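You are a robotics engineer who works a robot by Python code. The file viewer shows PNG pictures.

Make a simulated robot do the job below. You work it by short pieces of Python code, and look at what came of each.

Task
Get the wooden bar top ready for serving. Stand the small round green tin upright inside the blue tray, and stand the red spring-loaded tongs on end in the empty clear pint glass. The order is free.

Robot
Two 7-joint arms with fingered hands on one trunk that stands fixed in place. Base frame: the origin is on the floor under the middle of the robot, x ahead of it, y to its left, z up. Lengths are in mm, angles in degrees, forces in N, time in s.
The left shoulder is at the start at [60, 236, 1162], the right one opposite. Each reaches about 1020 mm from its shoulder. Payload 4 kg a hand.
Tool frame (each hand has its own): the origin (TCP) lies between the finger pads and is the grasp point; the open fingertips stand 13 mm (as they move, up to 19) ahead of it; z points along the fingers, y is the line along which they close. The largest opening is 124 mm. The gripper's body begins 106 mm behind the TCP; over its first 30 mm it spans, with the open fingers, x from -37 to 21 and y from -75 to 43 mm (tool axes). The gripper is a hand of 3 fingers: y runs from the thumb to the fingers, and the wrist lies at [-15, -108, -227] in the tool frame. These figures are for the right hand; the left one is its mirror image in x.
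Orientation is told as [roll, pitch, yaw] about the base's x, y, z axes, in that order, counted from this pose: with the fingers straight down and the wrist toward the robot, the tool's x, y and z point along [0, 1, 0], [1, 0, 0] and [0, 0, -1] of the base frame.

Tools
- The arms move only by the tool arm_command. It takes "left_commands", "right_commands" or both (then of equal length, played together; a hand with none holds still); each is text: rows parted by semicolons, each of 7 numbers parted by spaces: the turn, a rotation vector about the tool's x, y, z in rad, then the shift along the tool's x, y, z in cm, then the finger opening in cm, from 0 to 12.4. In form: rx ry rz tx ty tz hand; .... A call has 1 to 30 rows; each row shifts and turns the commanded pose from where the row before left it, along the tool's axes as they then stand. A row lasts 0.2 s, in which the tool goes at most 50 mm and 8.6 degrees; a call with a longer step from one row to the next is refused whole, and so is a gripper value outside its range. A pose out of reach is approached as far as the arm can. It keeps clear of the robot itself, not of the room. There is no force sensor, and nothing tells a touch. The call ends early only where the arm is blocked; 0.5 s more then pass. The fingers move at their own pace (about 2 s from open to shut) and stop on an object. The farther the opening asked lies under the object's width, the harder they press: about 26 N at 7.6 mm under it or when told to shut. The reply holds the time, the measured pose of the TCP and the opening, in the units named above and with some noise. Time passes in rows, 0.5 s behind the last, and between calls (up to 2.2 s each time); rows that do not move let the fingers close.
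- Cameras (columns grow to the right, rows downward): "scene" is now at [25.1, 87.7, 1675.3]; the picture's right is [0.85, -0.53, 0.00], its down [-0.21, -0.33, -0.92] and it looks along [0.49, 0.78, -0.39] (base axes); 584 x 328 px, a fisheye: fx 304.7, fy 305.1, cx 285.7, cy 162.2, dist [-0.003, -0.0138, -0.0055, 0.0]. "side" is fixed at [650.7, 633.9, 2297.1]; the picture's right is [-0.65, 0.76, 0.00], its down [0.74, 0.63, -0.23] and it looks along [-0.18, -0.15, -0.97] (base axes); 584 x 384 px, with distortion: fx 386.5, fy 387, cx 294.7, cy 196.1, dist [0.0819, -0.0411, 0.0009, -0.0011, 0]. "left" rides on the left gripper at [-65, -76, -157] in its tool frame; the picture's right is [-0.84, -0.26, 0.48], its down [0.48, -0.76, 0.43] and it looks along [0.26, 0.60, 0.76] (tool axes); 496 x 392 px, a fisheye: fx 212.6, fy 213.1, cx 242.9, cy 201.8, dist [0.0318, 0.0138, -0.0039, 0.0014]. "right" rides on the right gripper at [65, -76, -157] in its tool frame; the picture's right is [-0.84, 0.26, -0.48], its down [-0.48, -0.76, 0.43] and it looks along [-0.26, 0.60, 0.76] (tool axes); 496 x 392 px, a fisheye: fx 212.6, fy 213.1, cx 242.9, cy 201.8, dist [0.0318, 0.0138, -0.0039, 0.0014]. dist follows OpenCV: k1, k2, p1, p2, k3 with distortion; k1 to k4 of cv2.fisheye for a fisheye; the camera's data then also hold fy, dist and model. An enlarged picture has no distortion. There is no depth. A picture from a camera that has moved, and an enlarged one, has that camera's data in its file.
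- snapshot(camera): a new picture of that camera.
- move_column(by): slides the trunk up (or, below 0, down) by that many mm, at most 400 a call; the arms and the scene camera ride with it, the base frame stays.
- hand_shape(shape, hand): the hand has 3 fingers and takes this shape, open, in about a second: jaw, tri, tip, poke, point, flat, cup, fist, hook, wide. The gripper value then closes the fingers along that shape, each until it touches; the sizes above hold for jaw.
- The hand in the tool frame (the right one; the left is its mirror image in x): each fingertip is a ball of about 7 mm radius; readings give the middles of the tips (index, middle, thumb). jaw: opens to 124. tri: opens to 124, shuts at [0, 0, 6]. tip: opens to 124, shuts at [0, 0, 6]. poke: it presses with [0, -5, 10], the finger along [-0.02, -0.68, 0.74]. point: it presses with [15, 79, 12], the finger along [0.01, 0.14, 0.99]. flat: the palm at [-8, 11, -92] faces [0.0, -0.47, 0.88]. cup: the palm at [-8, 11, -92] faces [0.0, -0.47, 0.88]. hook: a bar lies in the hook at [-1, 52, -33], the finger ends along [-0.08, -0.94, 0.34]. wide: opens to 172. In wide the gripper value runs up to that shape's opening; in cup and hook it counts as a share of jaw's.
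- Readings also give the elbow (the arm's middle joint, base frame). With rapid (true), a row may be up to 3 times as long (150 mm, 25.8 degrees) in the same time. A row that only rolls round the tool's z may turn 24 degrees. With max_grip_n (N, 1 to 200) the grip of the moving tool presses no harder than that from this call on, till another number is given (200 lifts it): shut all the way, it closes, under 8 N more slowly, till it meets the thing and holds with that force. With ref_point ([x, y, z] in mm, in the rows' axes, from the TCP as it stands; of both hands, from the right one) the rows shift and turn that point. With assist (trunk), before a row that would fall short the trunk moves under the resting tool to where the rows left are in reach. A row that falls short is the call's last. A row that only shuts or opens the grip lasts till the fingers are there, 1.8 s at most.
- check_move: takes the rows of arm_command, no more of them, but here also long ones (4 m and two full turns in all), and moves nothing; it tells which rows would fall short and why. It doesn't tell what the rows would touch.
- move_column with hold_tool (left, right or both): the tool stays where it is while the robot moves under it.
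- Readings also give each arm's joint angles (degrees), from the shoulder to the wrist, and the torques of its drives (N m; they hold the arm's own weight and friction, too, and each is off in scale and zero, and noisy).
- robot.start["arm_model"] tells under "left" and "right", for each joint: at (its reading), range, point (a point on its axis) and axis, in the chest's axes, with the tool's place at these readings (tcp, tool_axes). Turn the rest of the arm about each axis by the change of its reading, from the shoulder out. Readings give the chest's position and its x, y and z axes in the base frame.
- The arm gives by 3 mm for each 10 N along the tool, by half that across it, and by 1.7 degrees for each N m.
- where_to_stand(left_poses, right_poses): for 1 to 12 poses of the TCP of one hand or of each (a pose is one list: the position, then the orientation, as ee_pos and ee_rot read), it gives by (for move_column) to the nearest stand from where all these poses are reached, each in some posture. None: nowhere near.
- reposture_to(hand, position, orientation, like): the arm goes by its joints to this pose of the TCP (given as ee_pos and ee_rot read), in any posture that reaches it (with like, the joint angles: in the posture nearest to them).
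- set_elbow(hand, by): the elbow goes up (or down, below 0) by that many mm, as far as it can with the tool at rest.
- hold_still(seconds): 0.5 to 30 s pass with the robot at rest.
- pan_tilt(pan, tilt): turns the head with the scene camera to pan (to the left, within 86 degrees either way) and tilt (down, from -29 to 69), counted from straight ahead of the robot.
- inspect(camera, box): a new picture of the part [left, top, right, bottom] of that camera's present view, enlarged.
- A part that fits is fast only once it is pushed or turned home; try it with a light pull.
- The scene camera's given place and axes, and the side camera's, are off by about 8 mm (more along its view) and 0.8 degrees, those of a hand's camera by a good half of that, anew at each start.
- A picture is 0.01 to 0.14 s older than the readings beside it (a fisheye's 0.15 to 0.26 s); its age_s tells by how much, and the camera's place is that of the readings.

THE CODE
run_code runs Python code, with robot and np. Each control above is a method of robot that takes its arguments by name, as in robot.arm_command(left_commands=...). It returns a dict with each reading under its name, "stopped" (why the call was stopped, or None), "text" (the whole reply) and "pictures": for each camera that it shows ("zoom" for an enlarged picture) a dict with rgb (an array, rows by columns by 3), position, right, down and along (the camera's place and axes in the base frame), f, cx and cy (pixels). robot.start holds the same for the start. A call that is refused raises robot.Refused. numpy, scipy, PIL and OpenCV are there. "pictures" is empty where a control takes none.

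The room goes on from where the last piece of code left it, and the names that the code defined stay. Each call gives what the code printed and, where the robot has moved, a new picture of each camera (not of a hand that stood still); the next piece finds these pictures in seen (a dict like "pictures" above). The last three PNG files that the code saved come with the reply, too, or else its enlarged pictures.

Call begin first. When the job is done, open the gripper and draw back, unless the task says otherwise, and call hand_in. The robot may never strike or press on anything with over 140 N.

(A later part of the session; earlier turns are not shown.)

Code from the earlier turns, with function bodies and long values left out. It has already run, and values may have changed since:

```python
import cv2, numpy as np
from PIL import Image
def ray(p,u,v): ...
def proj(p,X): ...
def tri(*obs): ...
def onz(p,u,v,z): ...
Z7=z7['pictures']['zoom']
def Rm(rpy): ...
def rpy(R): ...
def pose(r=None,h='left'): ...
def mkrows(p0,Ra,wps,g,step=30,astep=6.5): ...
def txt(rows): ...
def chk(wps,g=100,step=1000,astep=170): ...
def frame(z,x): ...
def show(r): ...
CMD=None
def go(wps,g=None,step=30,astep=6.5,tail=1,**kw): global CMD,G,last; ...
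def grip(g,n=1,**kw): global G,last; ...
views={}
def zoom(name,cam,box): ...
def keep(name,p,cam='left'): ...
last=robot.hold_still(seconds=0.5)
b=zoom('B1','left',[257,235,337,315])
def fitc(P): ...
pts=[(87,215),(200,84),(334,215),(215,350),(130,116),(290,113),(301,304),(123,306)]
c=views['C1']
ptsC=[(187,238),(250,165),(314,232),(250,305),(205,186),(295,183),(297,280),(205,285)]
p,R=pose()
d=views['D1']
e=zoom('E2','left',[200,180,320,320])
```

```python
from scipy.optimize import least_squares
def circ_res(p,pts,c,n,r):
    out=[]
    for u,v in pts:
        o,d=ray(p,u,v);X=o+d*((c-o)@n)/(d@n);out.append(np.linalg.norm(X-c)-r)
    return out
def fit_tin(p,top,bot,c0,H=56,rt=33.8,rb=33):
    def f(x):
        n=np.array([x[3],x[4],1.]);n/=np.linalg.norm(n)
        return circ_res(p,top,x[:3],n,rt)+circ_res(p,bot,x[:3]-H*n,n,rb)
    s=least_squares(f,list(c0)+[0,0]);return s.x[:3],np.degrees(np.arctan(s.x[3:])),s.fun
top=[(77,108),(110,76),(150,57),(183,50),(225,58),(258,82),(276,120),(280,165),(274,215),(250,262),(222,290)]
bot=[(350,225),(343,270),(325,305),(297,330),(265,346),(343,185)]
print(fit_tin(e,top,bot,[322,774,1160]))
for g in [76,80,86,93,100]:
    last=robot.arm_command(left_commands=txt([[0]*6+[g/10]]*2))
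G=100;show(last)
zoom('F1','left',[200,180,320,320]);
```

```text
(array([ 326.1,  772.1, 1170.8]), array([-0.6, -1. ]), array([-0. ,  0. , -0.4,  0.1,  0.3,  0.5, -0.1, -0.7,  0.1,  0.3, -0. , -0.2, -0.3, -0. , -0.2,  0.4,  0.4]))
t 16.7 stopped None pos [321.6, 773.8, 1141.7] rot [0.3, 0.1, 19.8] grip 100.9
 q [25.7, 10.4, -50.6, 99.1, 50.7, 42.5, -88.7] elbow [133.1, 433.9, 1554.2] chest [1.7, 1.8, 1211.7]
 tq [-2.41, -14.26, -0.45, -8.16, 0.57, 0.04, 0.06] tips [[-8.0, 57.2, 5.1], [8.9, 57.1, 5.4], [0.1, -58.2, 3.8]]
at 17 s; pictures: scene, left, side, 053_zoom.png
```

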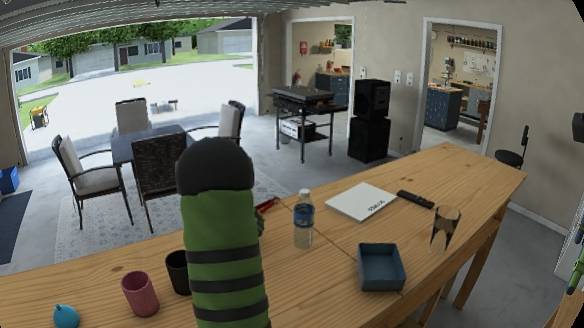

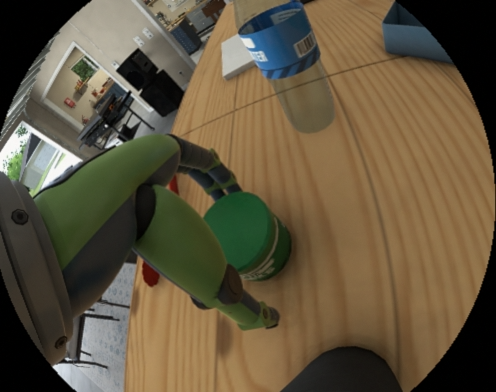

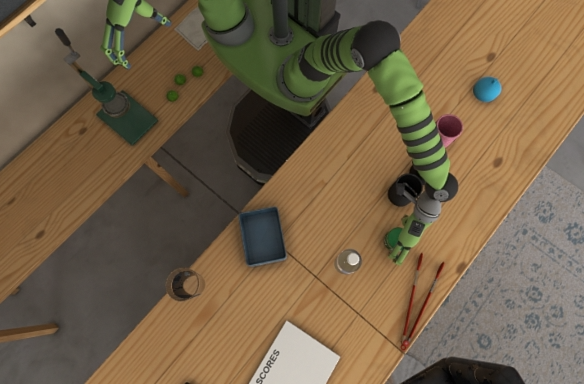

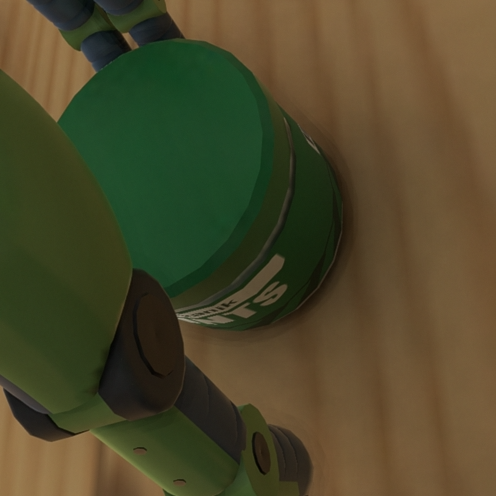

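```python
f=views['F1']
topF=[(58,122),(90,80),(130,52),(170,40),(207,42),(245,66),(268,105),(275,150),(266,200),(242,245),(205,279),(170,296)]
botF=[(343,210),(335,255),(315,290),(290,313),(255,328),(336,170)]
print(fit_tin(f,topF,botF,[322,774,1160]))
topD=[(165,167),(185,143),(210,129),(235,125),(262,133),(285,155),(298,190),(297,225),(283,255),(258,281),(232,294)]
botD=[(336,232),(329,262),(312,288),(285,303),(332,208)]
print(fit_tin(views['D1'],topD,botD,[322,774,1160]))
for z in [1155,1160,1165,1170]:
    print(z,fitc([onz(f,u,v,z) for u,v in topF])[:2],fitc([onz(views['D1'],u,v,z) for u,v in topD])[:2],fitc([onz(e,u,v,z) for u,v in top])[:2])
zoom('Fs','side',[375,215,435,270]);
im=np.concatenate([views['Ds']['rgb'][100:250,130:300],views['Cs']['rgb'][100:250,130:300],zoom('Fs2','side',[370,190,470,290])['rgb'][100:250,130:300]],1)
Image.fromarray(im).resize((im.shape[1]*2,im.shape[0]*2),Image.LANCZOS).save('cmp.png')
```

```text
(array([ 329.9,  774.8, 1169. ]), array([-1.1, -0.9]), array([ 0.2, -0.1, -0.2, -0.1,  0.3, -0.1, -0.2, -0.1,  0.2,  0.3, -0.1, -0.3, -0.1, -0.3, -0.2,  0. ,  0.3,  0.5]))
(array([ 318.8,  772.7, 1163.4]), array([-1.7, -1.9]), array([-0.5,  0.2,  0.3,  0.3, -0.2, -0.4, -0.2,  0.5,  0.1, -0.1, -0.1, -0. , -0.5,  0.1,  0.4,  0.2]))
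1155 (array([336. , 784.5]), np.float64(37.987512963730865)) (array([321.6, 778.3]), np.float64(36.64398444717815)) (array([332.5, 782.8]), np.float64(38.492796504675525))
1160 (array([333.8, 781.2]), np.float64(36.674882937335354)) (array([319.9, 775.3]), np.float64(35.384740995389556)) (array([330.4, 779.5]), np.float64(37.162706784401244))
1165 (array([331.6, 777.9]), np.float64(35.362252910942836)) (array([318.2, 772.2]), np.float64(34.12549754359511)) (array([328.3, 776.3]), np.float64(35.83261706413099))
1170 (array([329.3, 774.6]), np.float64(34.04962288455537)) (array([316.4, 769.1]), np.float64(32.86625409180299)) (array([326.2, 773. ]), np.float64(34.50252734385174))
at 17 s; pictures: cmp.png
```

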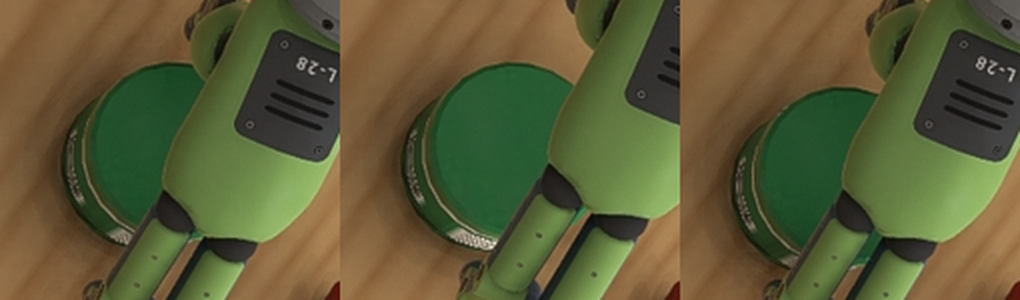

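```python
def on_toolx(p,u,v,x):
    o,d=ray(p,u,v);P,R=p['pose'];o=R.T@(o-P);d=R.T@d;return o+d*(x-o[0])/d[0]
print('thumb knuckle open',on_toolx(views['D1'],276,355,-10),'tip',on_toolx(views['D1'],290,362,0),'prox',on_toolx(views['D1'],208,288,-13))
print('thumb knuckle grip',on_toolx(e,246,341,-10),'tip',on_toolx(e,275,415,0),'prox',on_toolx(e,148,255,-13))
print('index knuckle open',on_toolx(views['D1'],209,69,-17),'tip',on_toolx(views['D1'],219,108,-8),on_toolx(views['D1'],193,124,9))
print('index knuckle grip',on_toolx(e,172,24,-17))
go([([326,776,1200],Rm([0,0,20]))],g=100,step=20)
keep('G',robot.snapshot(camera='left')['pictures']['left'])
zoom('G1','left',[215,200,325,310]);
```

```text
thumb knuckle open [-10.  -60.7 -32.9] tip [  0.  -60.    2.5] prox [-13.  -47.1 -69.4]
thumb knuckle grip [-10.  -39.2 -18. ] tip [  0.  -49.5  12.1] prox [-13.  -30.7 -58.9]
index knuckle open [-17.   56.  -29.5] tip [-8.  51.2 -7.7] [ 9.  52.8 -5.4]
index knuckle grip [-17.   50.3 -17.3]
t 18.0 stopped None pos [325.4, 776.4, 1204.9] rot [0.3, 0.1, 19.8] grip 101.0
 q [21.0, 5.8, -51.9, 93.9, 39.1, 46.0, -76.3] elbow [108.7, 417.5, 1563.5] chest [1.6, 1.7, 1211.7]
 tq [-1.99, -12.94, 0.18, -8.71, 0.54, 0.04, 0.09] tips [[-8.0, 57.2, 5.1], [8.9, 57.1, 5.4], [0.1, -58.2, 3.8]]
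 err [-0.6  0.4  4.9] [ 0.2  0.2 -0.2]
at 18 s; pictures: scene, left, side, 059_zoom.png
```

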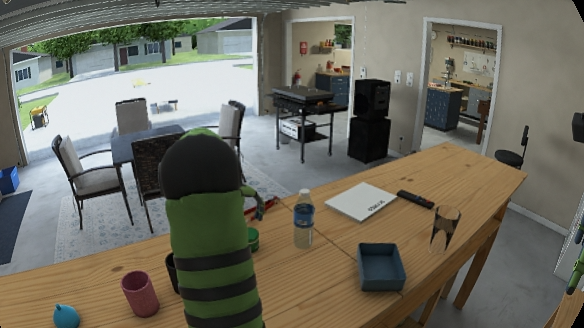

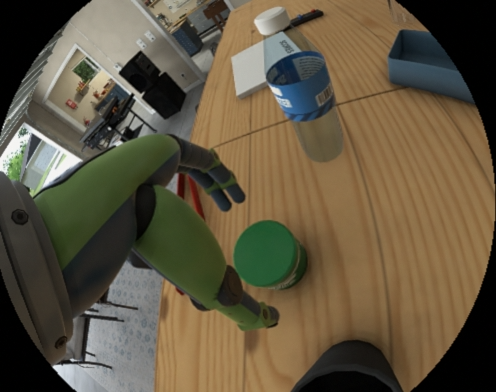

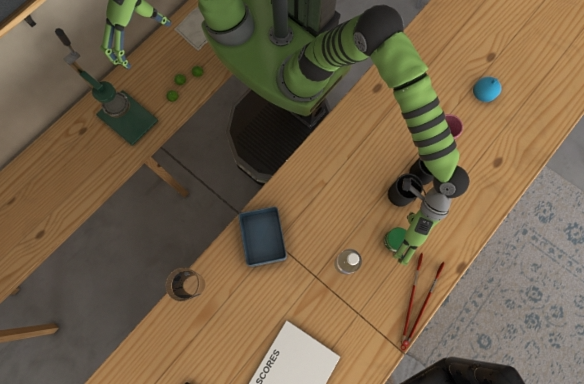

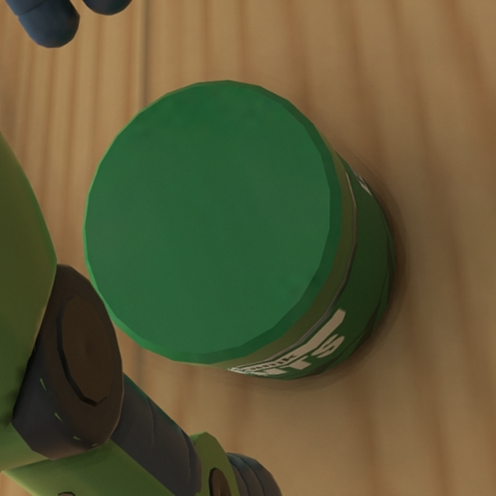

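```python
g1=views['G1']
topG=[(84,228),(92,180),(122,128),(160,96),(200,81),(240,81),(282,97),(318,132),(340,180),(342,220),(330,272),(298,322),(255,352),(208,364),(150,350),(100,298)]
botG=[(395,258),(388,300),(368,340),(335,366),(295,379),(390,215)]
print(fit_tin(g1,topG,botG,[330,776,1160],rt=34.3))
for z in [1155,1160,1165]: print(z,fitc([onz(g1,u,v,z) for u,v in topG])[:2])
```

```text
(array([ 330.5,  775.6, 1174.9]), array([-0.9,  0. ]), array([-0.2,  0. ,  0. ,  0.2,  0.2, -0. , -0.2, -0.2,  0.2, -0. , -0.1,  0.1, -0. ,  0.1, -0.1, -0.3, -0.4, -0.6,  0.1,  0. ,  0.5,  0.7]))
1155 (array([336.4, 784.6]), np.float64(37.994516275843175))
1160 (array([334.9, 782.4]), np.float64(37.07942677017574))
1165 (array([333.5, 780.1]), np.float64(36.164337264490186))
at 18 s; pictures: none, as the robot has not moved
```

```python
a=views['C']['rgb'][200:320,210:330];b_=views['G']['rgb'][200:320,210:330]
im=np.concatenate([a,b_],1);Image.fromarray(im).resize((960,480),Image.BICUBIC).save('cmp.png')
print(views['C']['position'],views['G']['position'],views['C1']['position'],views['G1']['position'],views['C1']['f'],views['G1']['f'])
Image.fromarray(zoom('Gsc','scene',[222,210,282,265])['rgb']).save('a.png')
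Image.fromarray(zoom('Gs','side',[370,210,430,270])['rgb']).save('b.png')
```

```text
[ 270.8  687.9 1356.9] [ 276.2  690.7 1362.6] [ 270.8  687.9 1356.9] [ 276.2  690.7 1362.6] 426.1 844.3
at 18 s; pictures: cmp.png, a.png, b.png
```

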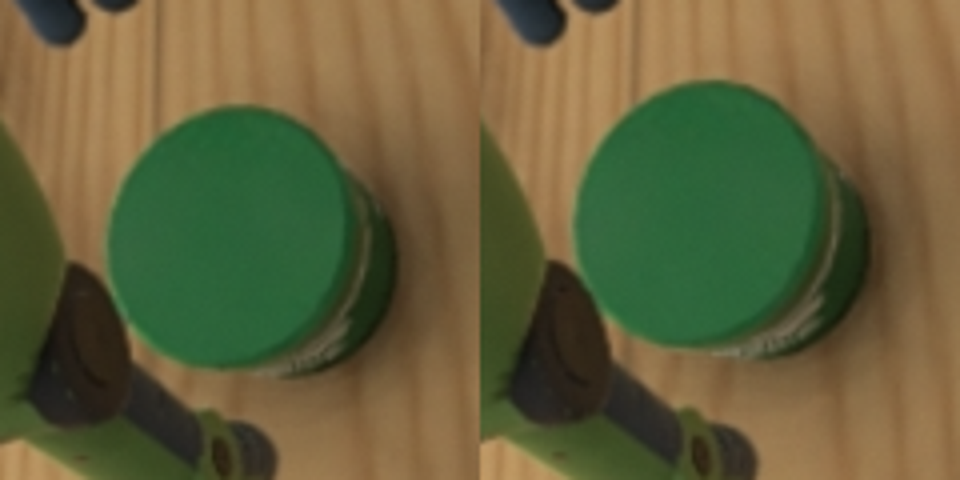

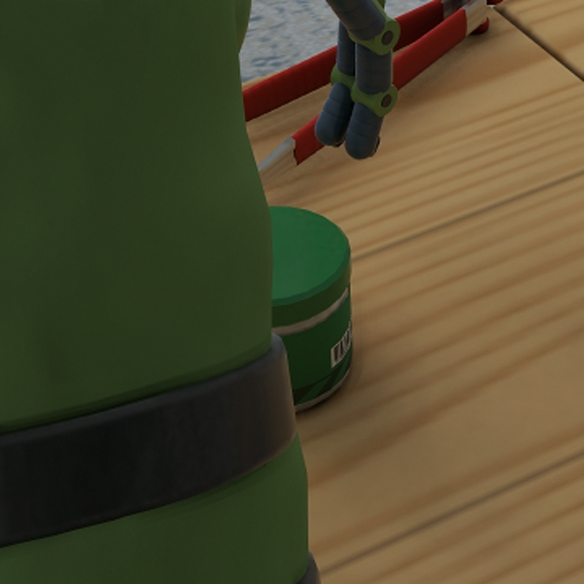

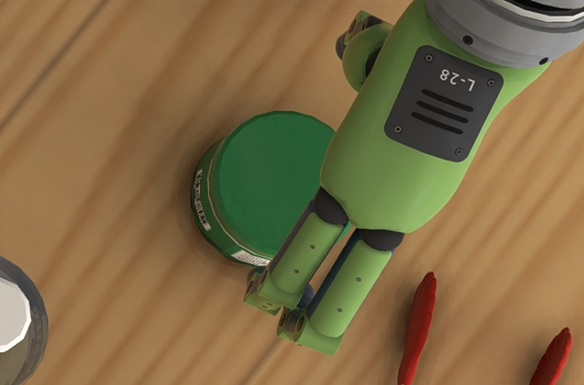

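```python
last=robot.hold_still(seconds=1);show(last)
keep('H',robot.snapshot(camera='left')['pictures']['left'])
def plane(p,z,x0,x1,y0,y1,s=1.0):
    xs=np.arange(x0,x1,s);ys=np.arange(y1,y0,-s);X,Y=np.meshgrid(xs,ys)
    uv=proj(p,np.c_[X.ravel(),Y.ravel(),np.full(X.size,z)]).astype(np.float32)
    return cv2.remap(p['rgb'],uv[:,0].reshape(X.shape),uv[:,1].reshape(X.shape),cv2.INTER_CUBIC)
h1=zoom('H1','left',[215,200,325,310])
Image.fromarray(np.concatenate([g1['rgb'],h1['rgb']],1)).save('cmp.png')
Image.fromarray(np.concatenate([plane(views[k],1105,230,650,600,950) for k in 'CGH'],1)).save('a.png')
print(views['G']['age_s'],views['H']['age_s'],views['H']['position'])
```

```text
t 19.0 stopped None pos [325.1, 776.6, 1204.7] rot [0.3, 0.1, 19.8] grip 101.0
 q [21.0, 5.8, -51.9, 93.9, 39.1, 46.0, -76.3] elbow [108.7, 417.5, 1563.5] chest [1.6, 1.8, 1211.7]
 tq [-2.1, -12.07, 0.49, -8.58, 0.59, -0.04, 0.03] tips [[-8.0, 57.2, 5.1], [8.9, 57.1, 5.4], [0.1, -58.2, 3.8]]
0.239 0.234 [ 276.   690.9 1362.4]
at 19 s; pictures: scene, side, cmp.png, a.png
```

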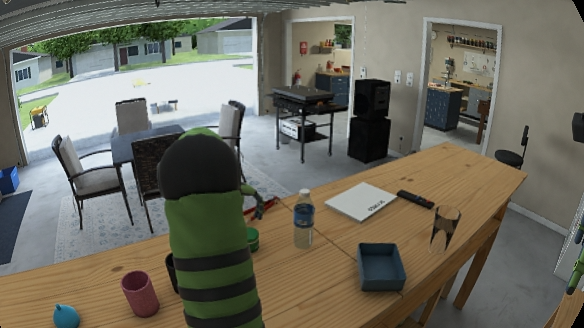

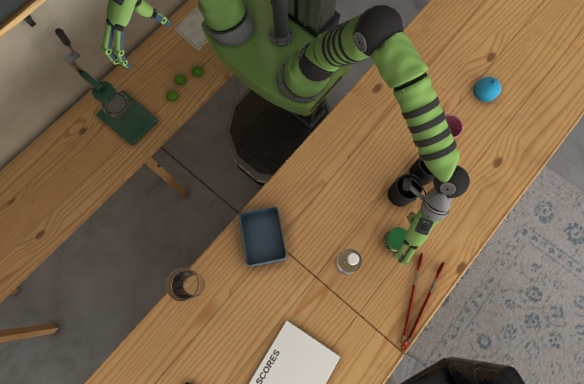

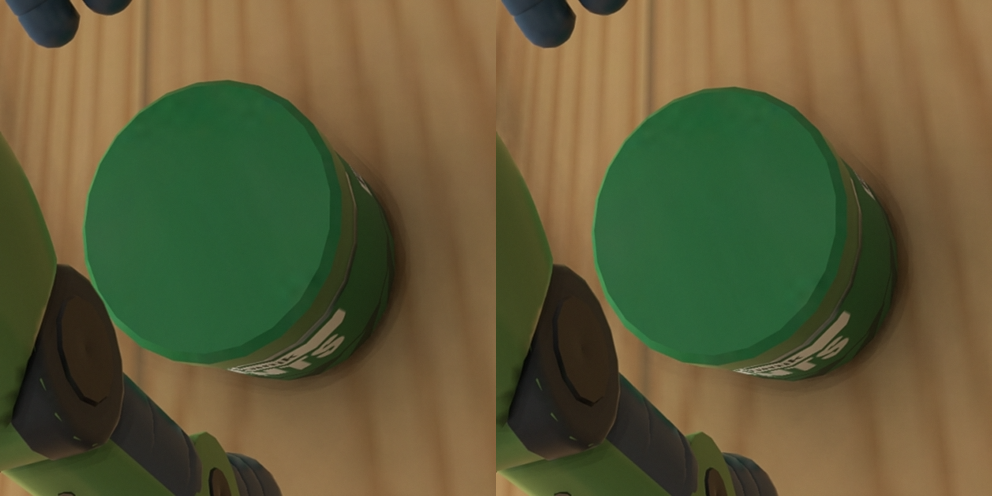

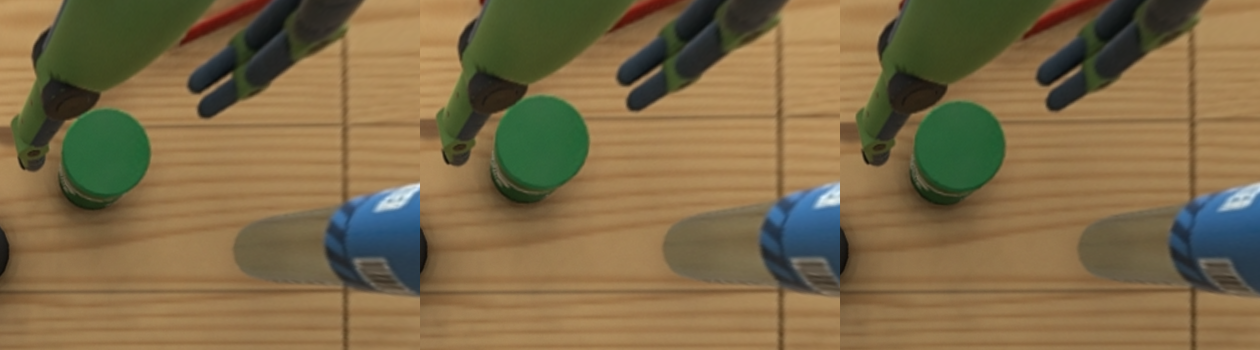

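```python
topH=[(97,232),(104,187),(133,134),(170,103),(208,88),(248,87),(290,104),(324,137),(346,184),(350,222),(338,274),(306,323),(264,353),(218,366),(160,351),(112,300)]
for z in [1155,1160,1165]: print(z,fitc([onz(h1,u,v,z) for u,v in topH])[:2])
def settle(s=0.6):
    global last
    last=robot.hold_still(seconds=s);return last
cx,cy=fitc([onz(h1,u,v,1163) for u,v in topH])[0];print(cx,cy)
go([([cx,cy,1150],Rm([0,0,20]))],g=100,step=15);settle()
zoom('I1','left',[170,170,330,330]);
```

```text
1155 (array([334.6, 781.7]), np.float64(36.67435985562561))
1160 (array([333.2, 779.5]), np.float64(35.79021424676595))
1165 (array([331.8, 777.4]), np.float64(34.90606863790117))
332.3219211503908 778.231743454955
t 20.2 stopped None pos [332.5, 778.2, 1154.2] rot [0.3, 0.1, 19.8] grip 101.0
 q [23.4, 10.9, -52.3, 96.8, 49.2, 43.7, -85.6] elbow [136.6, 431.2, 1554.7] chest [0.8, 0.3, 1211.1]
 tq [-2.13, -13.84, -0.03, -8.04, 0.68, -0.06, 0.04] tips [[-8.0, 57.2, 5.1], [8.9, 57.1, 5.4], [0.1, -58.2, 3.8]]
 err [ 0.2 -0.   4.2] [ 0.2  0.2 -0.2]
at 21 s; pictures: scene, left, side, 069_zoom.png
```

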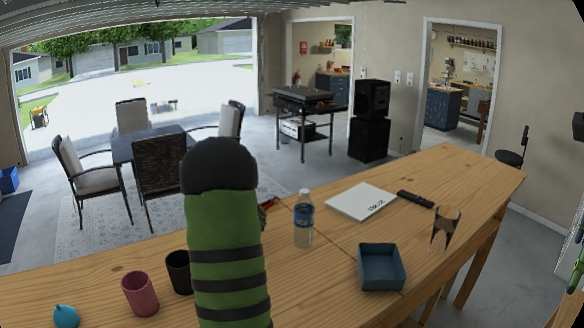

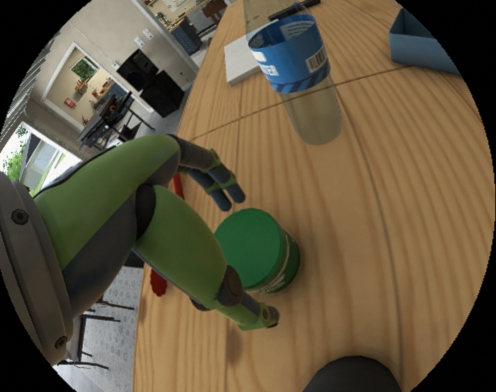

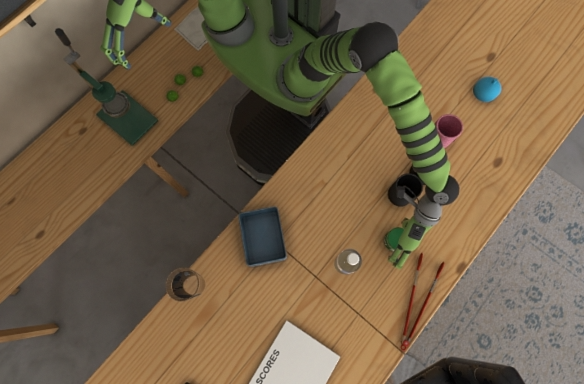

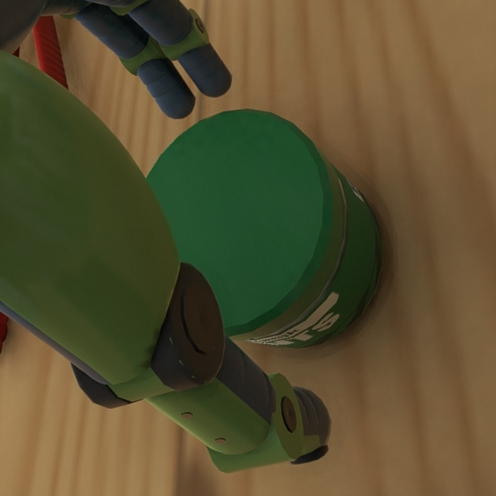

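```python
i1=views['I1']
topI=[(147,177),(172,142),(208,118),(244,109),(280,116),(312,140),(331,180),(333,220),(321,265),(295,305),(258,328),(228,336)]
for z in [1160,1165,1170,1175]: print(z,fitc([onz(h1,u,v,z) for u,v in topH])[:2],fitc([onz(i1,u,v,z) for u,v in topI])[:2],fitc([onz(f,u,v,z) for u,v in topF])[:2],fitc([onz(b,u,v,z) for u,v in pts])[:2])
botI=[(382,250),(375,290),(356,320),(330,340),(298,348),(377,218)]
for z in [1100,1105,1110,1115]:
    c0=np.array([330.3,775.8]);print(z,[round(np.linalg.norm(onz(i1,u,v,z)[:2]-c0),1) for u,v in botI])
print('seam/edge',tri((views['A1'],110,52),(Z7,188,49)))
```

```text
1160 (array([333.2, 779.5]), np.float64(35.79021424676595)) (array([333.9, 778.9]), np.float64(36.27696912916367)) (array([333.8, 781.2]), np.float64(36.674882937335354)) (array([322.7, 774.4]), np.float64(34.14770883067971))
1165 (array([331.8, 777.4]), np.float64(34.90606863790117)) (array([332.2, 776. ]), np.float64(35.07574498582157)) (array([331.6, 777.9]), np.float64(35.362252910942836)) (array([321.9, 773. ]), np.float64(33.58253655610433))
1170 (array([330.3, 775.2]), np.float64(34.02192302904114)) (array([330.6, 773.1]), np.float64(33.87452084247192)) (array([329.3, 774.6]), np.float64(34.04962288455537)) (array([321. , 771.6]), np.float64(33.01736428151676))
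1175 (array([328.9, 773. ]), np.float64(33.13777742017218)) (array([328.9, 770.2]), np.float64(32.67329669911384)) (array([327.1, 771.3]), np.float64(32.736992858161116)) (array([320.2, 770.1]), np.float64(32.45219200692893))
1100 [np.float64(30.7), np.float64(29.2), np.float64(28.7), np.float64(29.5), np.float64(31.0), np.float64(33.2)]
1105 [np.float64(31.9), np.float64(30.7), np.float64(30.2), np.float64(30.5), np.float64(31.2), np.float64(33.8)]
1110 [np.float64(33.2), np.float64(32.3), np.float64(31.7), np.float64(31.6), np.float64(31.6), np.float64(34.5)]
1115 [np.float64(34.4), np.float64(33.9), np.float64(33.2), np.float64(32.7), np.float64(32.0), np.float64(35.2)]
seam/edge (array([ 557.7,  962.4, 1128.1]), array([5.9, 5.9]))
at 21 s; pictures: none, as the robot has not moved
```

```python
R20=Rm([0,0,20])
go([(CMD[0]+R20@np.array([-2,-4,-3.]),R20)],g=84,step=15)
grip(50,n=3,max_grip_n=16);settle()
zoom('J1','left',[170,170,330,330]);
```

```text
t 21.7 stopped None pos [329.2, 775.0, 1157.3] rot [0.3, 0.1, 19.8] grip 86.7
 q [22.9, 9.9, -52.5, 97.4, 48.2, 43.3, -85.2] elbow [133.3, 429.6, 1558.4] chest [0.7, 0.2, 1211.1]
 tq [-3.05, -13.54, -0.09, -8.28, 0.54, 0.11, 0.12] tips [[-7.8, 49.3, 5.0], [9.1, 48.5, 4.3], [0.4, -52.3, 4.5]]
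 err [-0.   0.   4.3] [ 0.2  0.2 -0.2]
t 23.1 stopped None pos [329.2, 774.9, 1157.8] rot [0.3, 0.1, 19.8] grip 73.8
 q [22.8, 9.9, -52.6, 97.3, 47.9, 43.5, -84.9] elbow [133.3, 429.6, 1558.4] chest [0.6, 0.1, 1211.1]
 tq [-2.52, -12.41, -0.06, -7.93, 0.56, -0.01, 0.03] tips [[-7.9, 40.3, 5.0], [9.4, 40.0, 5.3], [1.0, -47.8, 5.3]]
at 24 s; pictures: scene, left, side, 074_zoom.png
```

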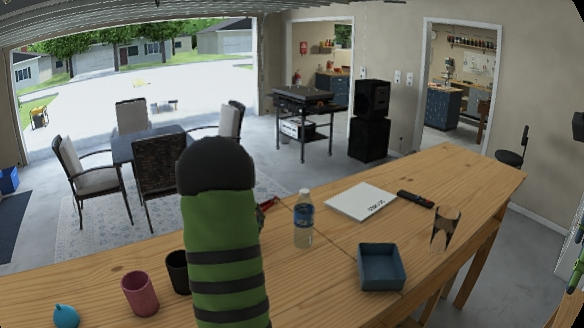

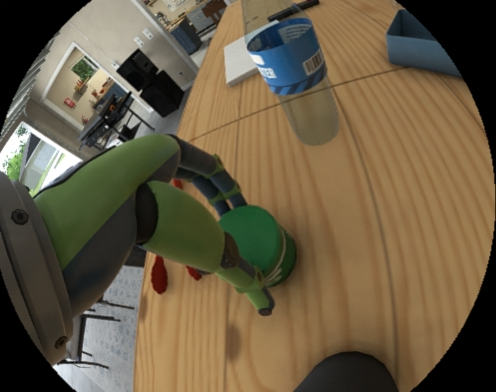

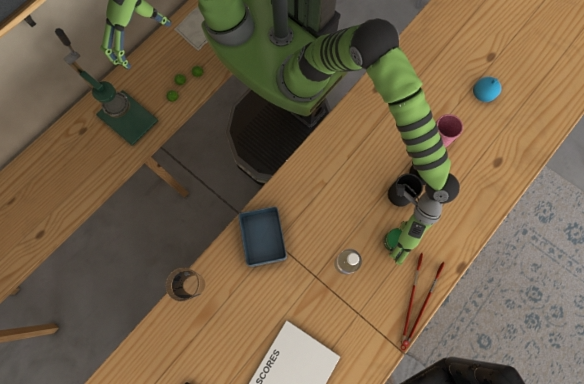

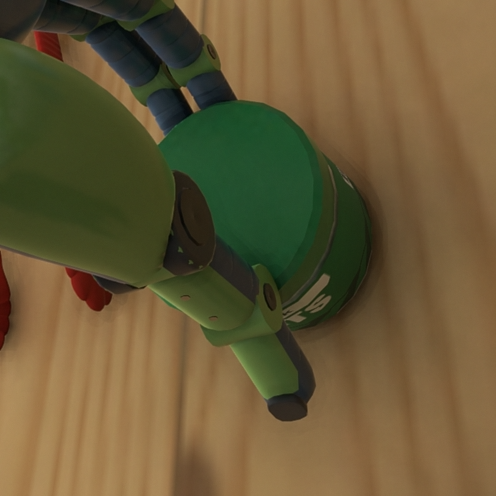

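```python
j1=views['J1']
print('thumb knuckle',on_toolx(j1,268,296,-10),'tip',on_toolx(j1,290,392,1),'prox',on_toolx(j1,190,213,-13))
go([(CMD[0]+np.array([0,0,15.]),R20)],step=8);settle(1);show(last)
zoom('K1','left',[170,170,330,330]);
zoom('Ksc','scene',[222,205,282,265]);
```

```text
thumb knuckle [-10.  -31.4 -17.2] tip [  1.  -50.8   5.7] prox [-13. -20. -56.]
t 24.8 stopped None pos [328.9, 775.3, 1172.7] rot [0.3, 0.0, 19.8] grip 64.1
 q [21.5, 8.5, -53.0, 96.4, 45.0, 44.1, -82.0] elbow [122.1, 424.8, 1556.7] chest [0.6, 0.1, 1211.2]
 tq [-2.0, -11.93, -0.16, -7.61, 0.47, 0.0, 0.06] tips [[-8.2, 32.9, 3.5], [9.3, 33.3, 4.1], [-1.4, -40.1, 6.9]]
 err [-0.3  0.3  4.7] [ 0.3  0.1 -0.2]
t 25.8 stopped None pos [329.8, 774.2, 1175.5] rot [0.4, 0.1, 19.9] grip 51.7
 q [21.4, 8.5, -53.1, 96.0, 44.8, 44.3, -81.7] elbow [122.1, 424.8, 1556.7] chest [-0.1, 1.4, 1211.2]
 tq [-1.29, -10.37, -0.48, -4.69, -0.19, 0.11, -0.03] tips [[-7.6, 27.6, 4.5], [8.8, 29.3, 4.0], [0.8, -36.1, 7.5]]
at 26 s; pictures: scene, left, side, 078_zoom.png, 079_zoom.png
```

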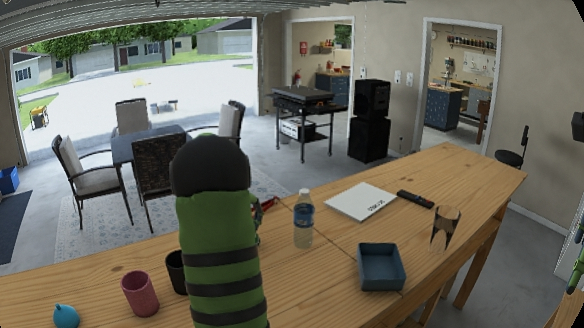

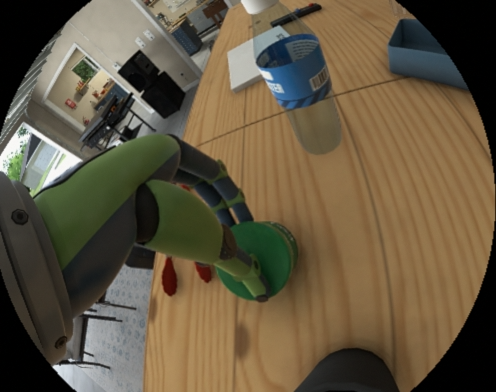

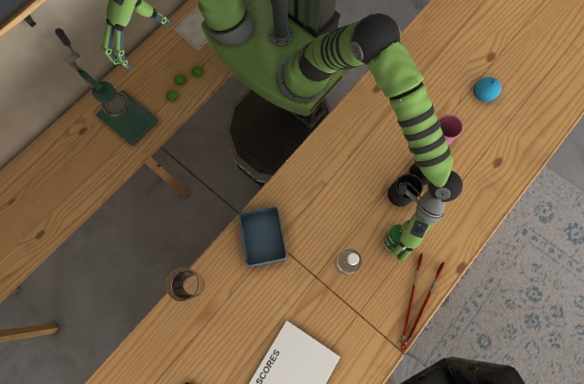

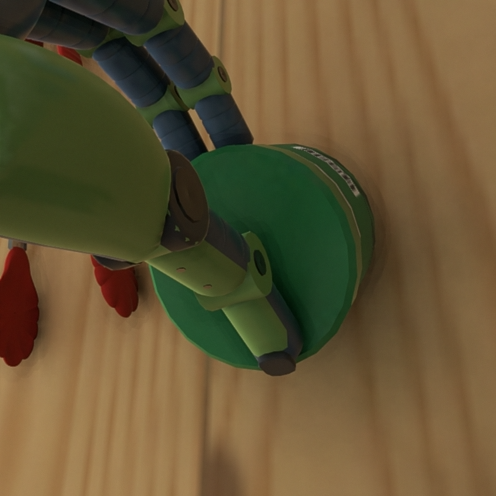

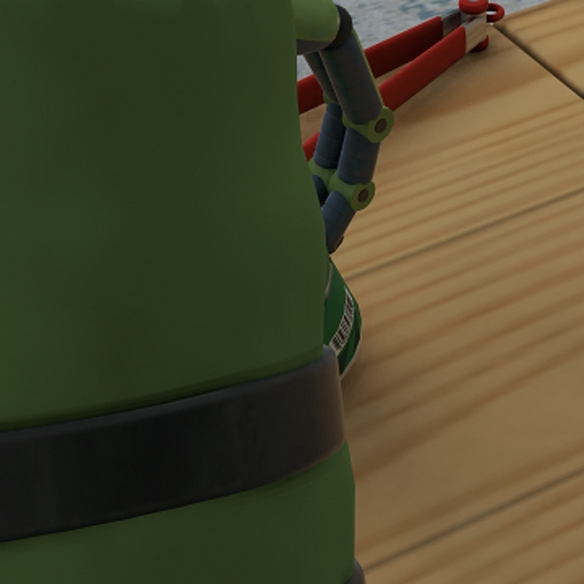

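```python
k1=views['K1']
topK=[(195,157),(225,146),(262,146),(300,164),(333,195),(353,238),(356,280),(340,322),(310,354),(240,369),(195,344),(163,305),(150,270)]
def fit_circle3(p,top,c0,r):
    def f(x):
        n=np.array([x[3],x[4],1.]);n/=np.linalg.norm(n)
        return circ_res(p,top,x[:3],n,r)
    s=least_squares(f,list(c0));return s.x[:3],np.degrees(np.arctan(s.x[3:])),s.fun
print(fit_circle3(k1,topK,[325,774,1165,-0.3,-0.1],34))
for g in [56,62,70,80,90,100]:
    last=robot.arm_command(left_commands=txt([[0]*6+[g/10]]*2))
    print(g,last['left_grip_width'],last['left_fingertips'],last['left_ee_pos'])
G=100;settle(1);show(last)
zoom('L1','left',[170,170,330,330]);
```

```text
(array([ 318.6,  771.6, 1178.2]), array([-24.1,  -5.5]), array([ 0.1, -0. ,  0.1, -0.4,  0. ,  0.3,  0.3, -0.4, -0.3,  0.6, -0.3, -0.2,  0.1]))
56 56.9 [[-8.0, 34.4, 4.9], [9.1, 34.3, 5.2], [-0.2, -38.2, 6.9]] [327.0, 775.9, 1174.2]
62 61.0 [[-8.3, 38.1, 4.5], [8.2, 37.8, 5.0], [0.2, -38.9, 6.0]] [328.5, 774.4, 1172.5]
70 70.2 [[-7.7, 42.2, 5.7], [9.6, 42.1, 5.7], [0.5, -44.6, 6.5]] [328.6, 774.5, 1172.1]
80 79.8 [[-7.8, 46.3, 5.0], [9.3, 46.6, 5.1], [-0.3, -47.7, 5.3]] [328.6, 774.5, 1172.2]
90 88.5 [[-8.0, 52.2, 5.2], [8.9, 52.2, 4.4], [0.5, -53.3, 4.4]] [328.6, 774.5, 1172.1]
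100 100.3 [[-7.7, 56.9, 4.9], [9.3, 57.3, 4.6], [-0.5, -59.6, 4.2]] [328.6, 774.5, 1172.1]
t 32.2 stopped None pos [328.6, 774.5, 1172.1] rot [0.4, 0.2, 19.8] grip 100.8
 q [21.5, 8.5, -53.0, 96.5, 45.2, 44.0, -82.2] elbow [124.2, 423.7, 1556.5] chest [-0.0, 1.9, 1211.1]
 tq [-2.33, -12.98, 0.03, -8.14, 0.55, 0.0, 0.08] tips [[-7.7, 56.9, 4.9], [9.3, 57.3, 4.6], [0.1, -57.5, 3.3]]
at 32 s; pictures: scene, left, side, 088_zoom.png
```

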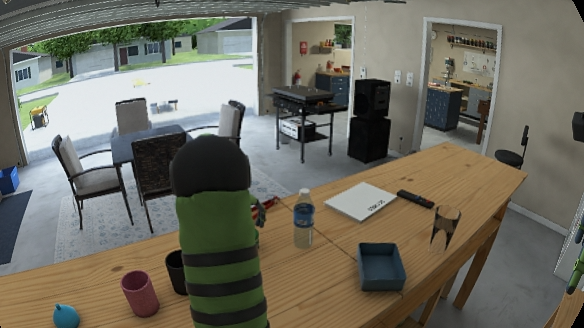

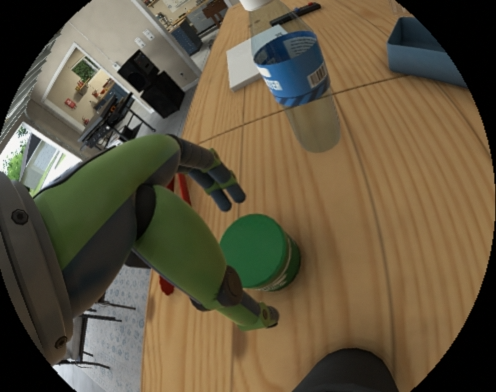

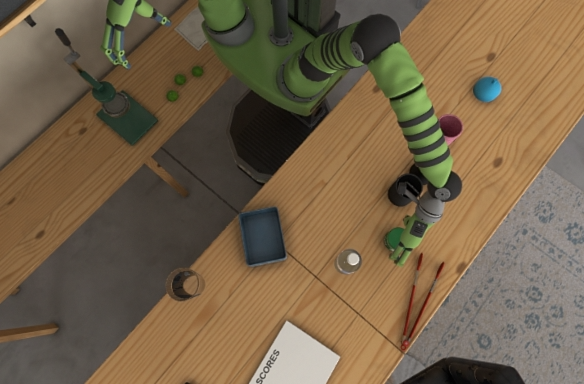

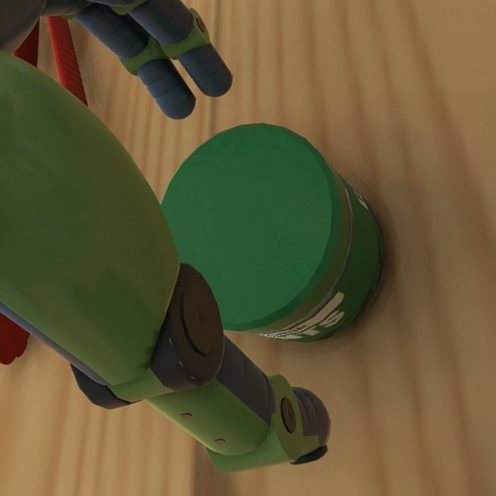

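```python
go([([329,775,1300],R20)],step=25)
ims=[]
for sh in ['jaw','tri','tip','wide']:
    last=robot.hand_shape(shape=sh,hand='left')
    row=[]
    for g in [68,20]:
        grip(g,n=2);settle()
        print(sh,g,last['left_grip_width'],last['left_fingertips'])
        row.append(zoom('S_%s_%d'%(sh,g),'left',[130,130,330,350])['rgb'])
    ims.append(np.concatenate(row,0))
Image.fromarray(np.concatenate(ims,1)).save('cmp.png')
last=robot.hand_shape(shape='jaw',hand='left');G=124
```

```text
t 34.1 stopped None pos [330.3, 775.2, 1304.7] rot [0.4, 0.2, 19.8] grip 100.8
 q [14.7, 0.5, -52.2, 83.2, 24.5, 55.0, -60.1] elbow [79.0, 406.2, 1571.1] chest [-0.1, 1.9, 1211.1]
 tq [-2.15, -9.6, 2.0, -8.78, 0.51, -0.33, 0.08] tips [[-7.7, 56.9, 4.9], [9.3, 57.3, 4.6], [0.1, -57.5, 3.3]]
 err [1.3 0.2 4.7] [ 0.3  0.3 -0.2]
t 37.2 stopped None pos [330.2, 775.2, 1304.5] rot [0.4, 0.2, 19.8] grip 68.7
 q [14.7, 0.5, -52.2, 83.3, 24.5, 55.0, -60.1] elbow [79.0, 406.2, 1571.1] chest [-0.1, 1.8, 1211.1]
 tq [-1.92, -9.56, 1.21, -8.77, 0.61, -0.28, 0.02] tips [[-7.9, 42.2, 4.9], [9.3, 40.5, 5.1], [-0.3, -41.5, 5.3]]
jaw 68 69.0 [[-7.9, 42.2, 4.9], [9.3, 40.5, 5.1], [-0.3, -41.5, 5.3]]
t 39.4 stopped None pos [330.2, 775.1, 1304.5] rot [0.4, 0.2, 19.8] grip 20.6
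 q [14.7, 0.5, -52.2, 83.3, 24.5, 55.0, -60.1] elbow [79.0, 406.2, 1571.1] chest [-0.1, 1.8, 1211.1]
 tq [-1.52, -9.56, 1.45, -8.96, 0.56, -0.3, 0.08] tips [[-8.2, 16.6, 5.1], [8.4, 17.0, 5.2], [-0.1, -18.2, 7.5]]
jaw 20 20.1 [[-8.2, 16.6, 5.1], [8.4, 17.0, 5.2], [-0.1, -18.2, 7.5]]
t 43.1 stopped None pos [330.2, 775.2, 1304.5] rot [0.4, 0.2, 19.8] grip 66.6
 q [14.7, 0.5, -52.2, 83.3, 24.5, 55.0, -60.1] elbow [79.0, 406.2, 1571.1] chest [-0.1, 1.8, 1211.1]
 tq [-1.81, -9.46, 1.35, -8.79, 0.64, -0.3, 0.04] tips [[-8.1, 40.8, 5.3], [8.9, 41.3, 4.6], [0.2, -42.2, 7.2]]
tri 68 66.9 [[-8.1, 40.8, 5.3], [8.9, 41.3, 4.6], [0.2, -42.2, 7.2]]
t 45.4 stopped None pos [330.2, 775.2, 1304.5] rot [0.4, 0.2, 19.8] grip 20.4
 q [14.7, 0.5, -52.2, 83.3, 24.5, 55.0, -60.1] elbow [79.0, 406.2, 1571.1] chest [-0.1, 1.8, 1211.1]
 tq [-1.86, -9.33, 1.61, -9.19, 0.56, -0.29, 0.09] tips [[-9.3, 16.8, 3.8], [8.4, 16.1, 3.6], [-0.1, -17.1, 8.1]]
tri 20 20.7 [[-9.3, 16.8, 3.8], [8.8, 17.2, 5.0], [-0.1, -17.8, 8.8]]
t 48.9 stopped None pos [330.2, 775.2, 1304.5] rot [0.4, 0.2, 19.8] grip 66.1
 q [14.7, 0.5, -52.2, 83.3, 24.5, 55.0, -60.1] elbow [79.0, 406.2, 1571.1] chest [-0.1, 1.8, 1211.1]
 tq [-1.68, -9.57, 1.65, -8.78, 0.58, -0.28, 0.04] tips [[-0.5, 41.2, 4.9], [9.7, -6.8, -58.1], [-0.4, -41.5, 6.5]]
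tip 68 66.4 [[-0.5, 41.2, 4.9], [9.7, -6.8, -58.1], [-0.4, -41.5, 6.5]]
t 51.5 stopped None pos [330.2, 775.2, 1304.5] rot [0.4, 0.2, 19.8] grip 22.0
 q [14.7, 0.5, -52.2, 83.3, 24.5, 55.0, -60.1] elbow [79.0, 406.2, 1571.1] chest [-0.1, 1.8, 1211.1]
 tq [-1.7, -9.27, 1.7, -9.04, 0.59, -0.24, 0.05] tips [[0.3, 17.2, 4.9], [9.7, -6.8, -58.1], [-1.7, -18.9, 7.2]]
tip 20 22.0 [[0.3, 17.2, 4.9], [9.7, -6.8, -58.1], [-1.7, -18.9, 7.2]]
t 55.5 stopped None pos [330.2, 775.2, 1304.5] rot [0.4, 0.2, 19.8] grip 67.7
 q [14.7, 0.5, -52.2, 83.3, 24.5, 55.0, -60.1] elbow [79.0, 406.2, 1571.1] chest [-0.1, 1.8, 1211.1]
 tq [-1.72, -9.36, 1.65, -8.91, 0.66, -0.27, 0.03] tips [[-8.8, 41.1, 5.4], [8.9, 40.9, 5.2], [-0.1, -42.6, 5.3]]
wide 68 67.2 [[-8.8, 41.1, 5.4], [8.9, 40.9, 5.2], [-0.1, -42.6, 5.3]]
t 57.6 stopped None pos [330.2, 775.2, 1304.5] rot [0.4, 0.2, 19.8] grip 20.6
 q [14.7, 0.5, -52.2, 83.3, 24.5, 55.0, -60.1] elbow [79.0, 406.2, 1571.1] chest [-0.1, 1.8, 1211.1]
 tq [-1.74, -9.27, 1.54, -8.8, 0.6, -0.24, 0.08] tips [[-8.1, 17.4, 4.7], [8.6, 16.7, 4.6], [0.6, -18.0, 7.9]]
wide 20 20.4 [[-8.1, 17.4, 4.7], [8.6, 16.7, 4.6], [0.6, -18.0, 7.9]]
at 59 s; pictures: scene, left, side, cmp.png
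```

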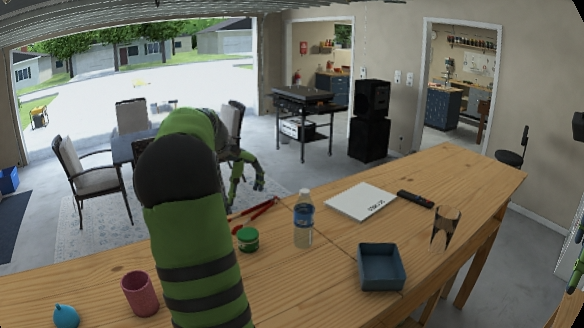

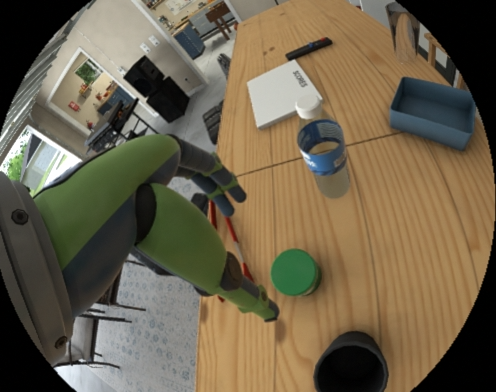

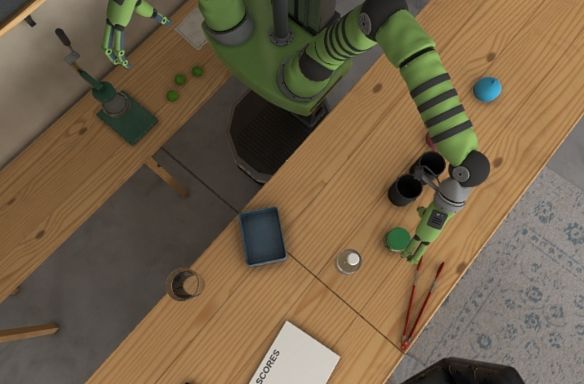

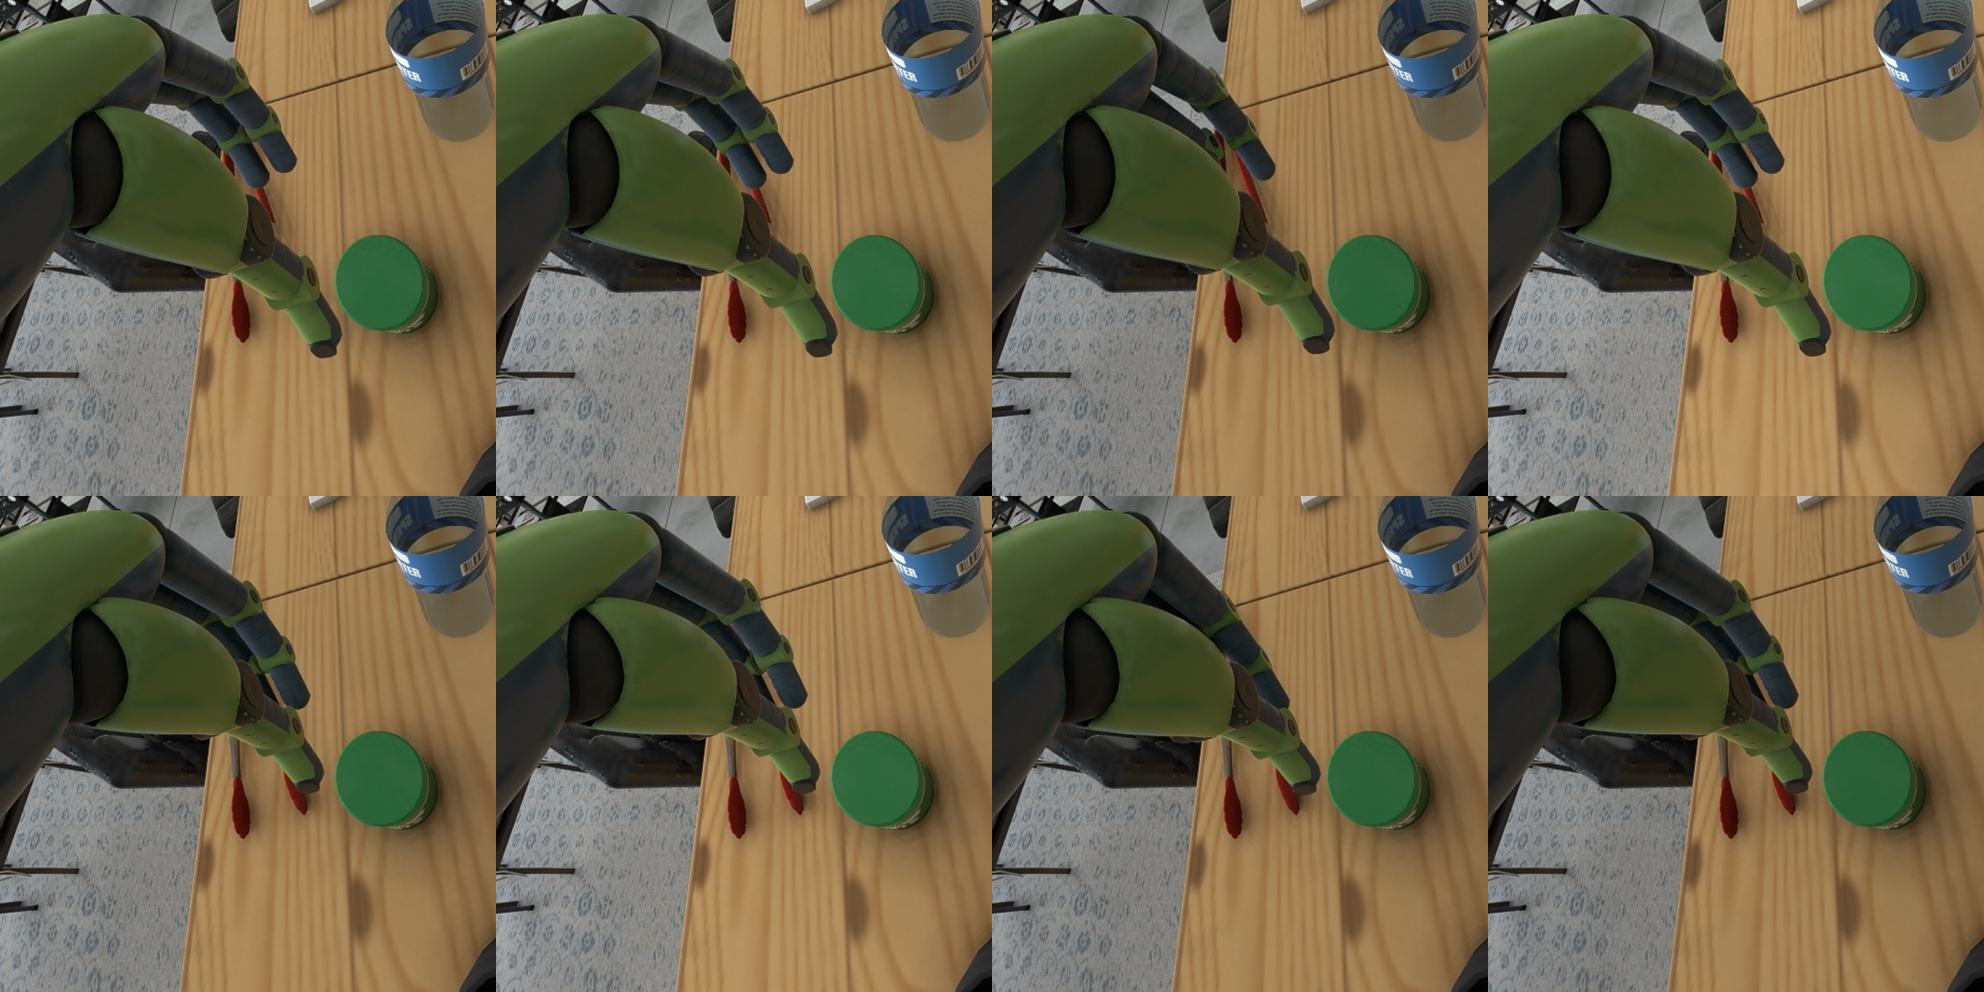

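```python
go([([329,775,1480],R20),([520,480,1520],Rm([0,0,-50]))],g=124,step=35);settle()
p,R=pose()
sc=robot.snapshot(camera='scene')['pictures']['scene']
print(proj(sc,[p,p+R@np.array([0,-100,-100.]),p+R@np.array([0,100,20.])]))
keep('M',robot.snapshot(camera='left')['pictures']['left']);
```

```text
t 63.2 stopped None pos [519.7, 479.5, 1523.1] rot [0.2, 0.0, -50.2] grip 116.3
 q [-1.5, 15.8, -33.4, 41.0, 29.2, 106.8, -70.8] elbow [201.3, 381.6, 1558.8] chest [1.9, 1.4, 1212.8]
 tq [-4.79, -12.63, 1.59, -7.34, 0.74, -0.22, 0.09] tips [[-8.0, 68.6, 5.1], [9.8, 69.2, 5.6], [0.3, -69.5, 1.6]]
 err [-0.3 -0.5  3.1] [ 0.1 -0.2 -0.2]
[[384.1 140.7]
 [340.8  90.1]
 [427.8 155. ]]
at 65 s; pictures: scene, left, side
```

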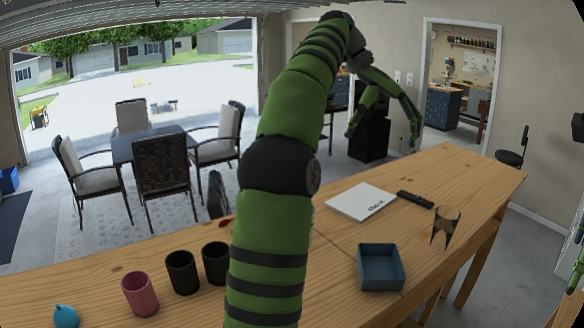

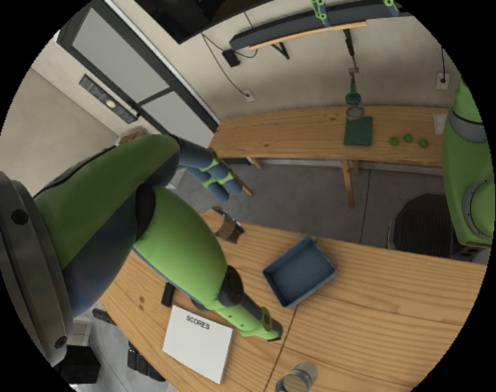

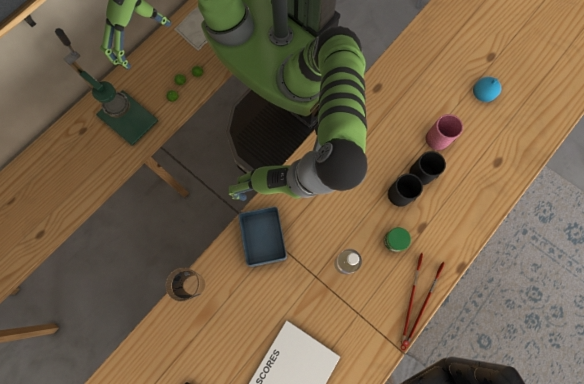

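```python
def toolplane(p,x=0,y0=-90,y1=90,z0=-110,z1=30,s=0.35):
    P,R=p['pose'];ys=np.arange(y0,y1,s);zs=np.arange(z0,z1,s);Y,Z=np.meshgrid(ys,zs)
    W=P+np.c_[np.full(Y.size,x),Y.ravel(),Z.ravel()]@R.T
    uv=proj(p,W).astype(np.float32)
    im=cv2.remap(p['rgb'],uv[:,0].reshape(Y.shape),uv[:,1].reshape(Y.shape),cv2.INTER_CUBIC)
    im=np.clip(255*(im/255.)**0.6,0,255).astype(np.uint8)
    for y in range(-80,90,20):
        for z in range(-100,30,20): cv2.circle(im,(int((y-y0)/s),int((z-z0)/s)),2 if (y or z) else 4,(255,255,0),-1)
    return im
zoom('M1','left',[250,220,350,320]);
ims=[]
for g in [100,90,80,70,55,25]:
    last=robot.arm_command(left_commands=txt([[0]*6+[g/10]]*2));settle();G=g
    print(g,last['left_grip_width'],last['left_fingertips'])
    z=zoom('P%d'%g,'scene',[335,70,435,170]);im=toolplane(z)
    for t in last['left_fingertips']: cv2.circle(im,(int((t[1]+90)/.35),int((t[2]+110)/.35)),20,(255,0,0),1)
    ims.append(im)
Image.fromarray(np.concatenate([np.concatenate(ims[:3],1),np.concatenate(ims[3:],1)],0)).save('cmp.png')
Image.fromarray(views['M1']['rgb']).save('a.png')
```

```text
100 100.5 [[-7.3, 56.8, 5.3], [8.9, 58.0, 4.8], [0.6, -58.5, 3.4]]
90 89.2 [[-7.9, 52.5, 6.0], [9.1, 51.7, 4.4], [-1.0, -52.8, 3.9]]
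80 79.4 [[-8.0, 46.7, 4.5], [8.9, 47.7, 5.6], [0.2, -46.8, 5.1]]
70 69.9 [[-7.6, 41.8, 4.9], [8.8, 42.2, 4.6], [-0.1, -44.1, 6.0]]
55 54.3 [[-8.5, 34.2, 4.2], [9.4, 34.0, 5.0], [-0.5, -36.3, 7.2]]
25 25.5 [[-7.7, 18.8, 4.8], [9.1, 20.6, 5.3], [0.2, -20.9, 7.7]]
at 78 s; pictures: scene, left, side, cmp.png, a.png
```

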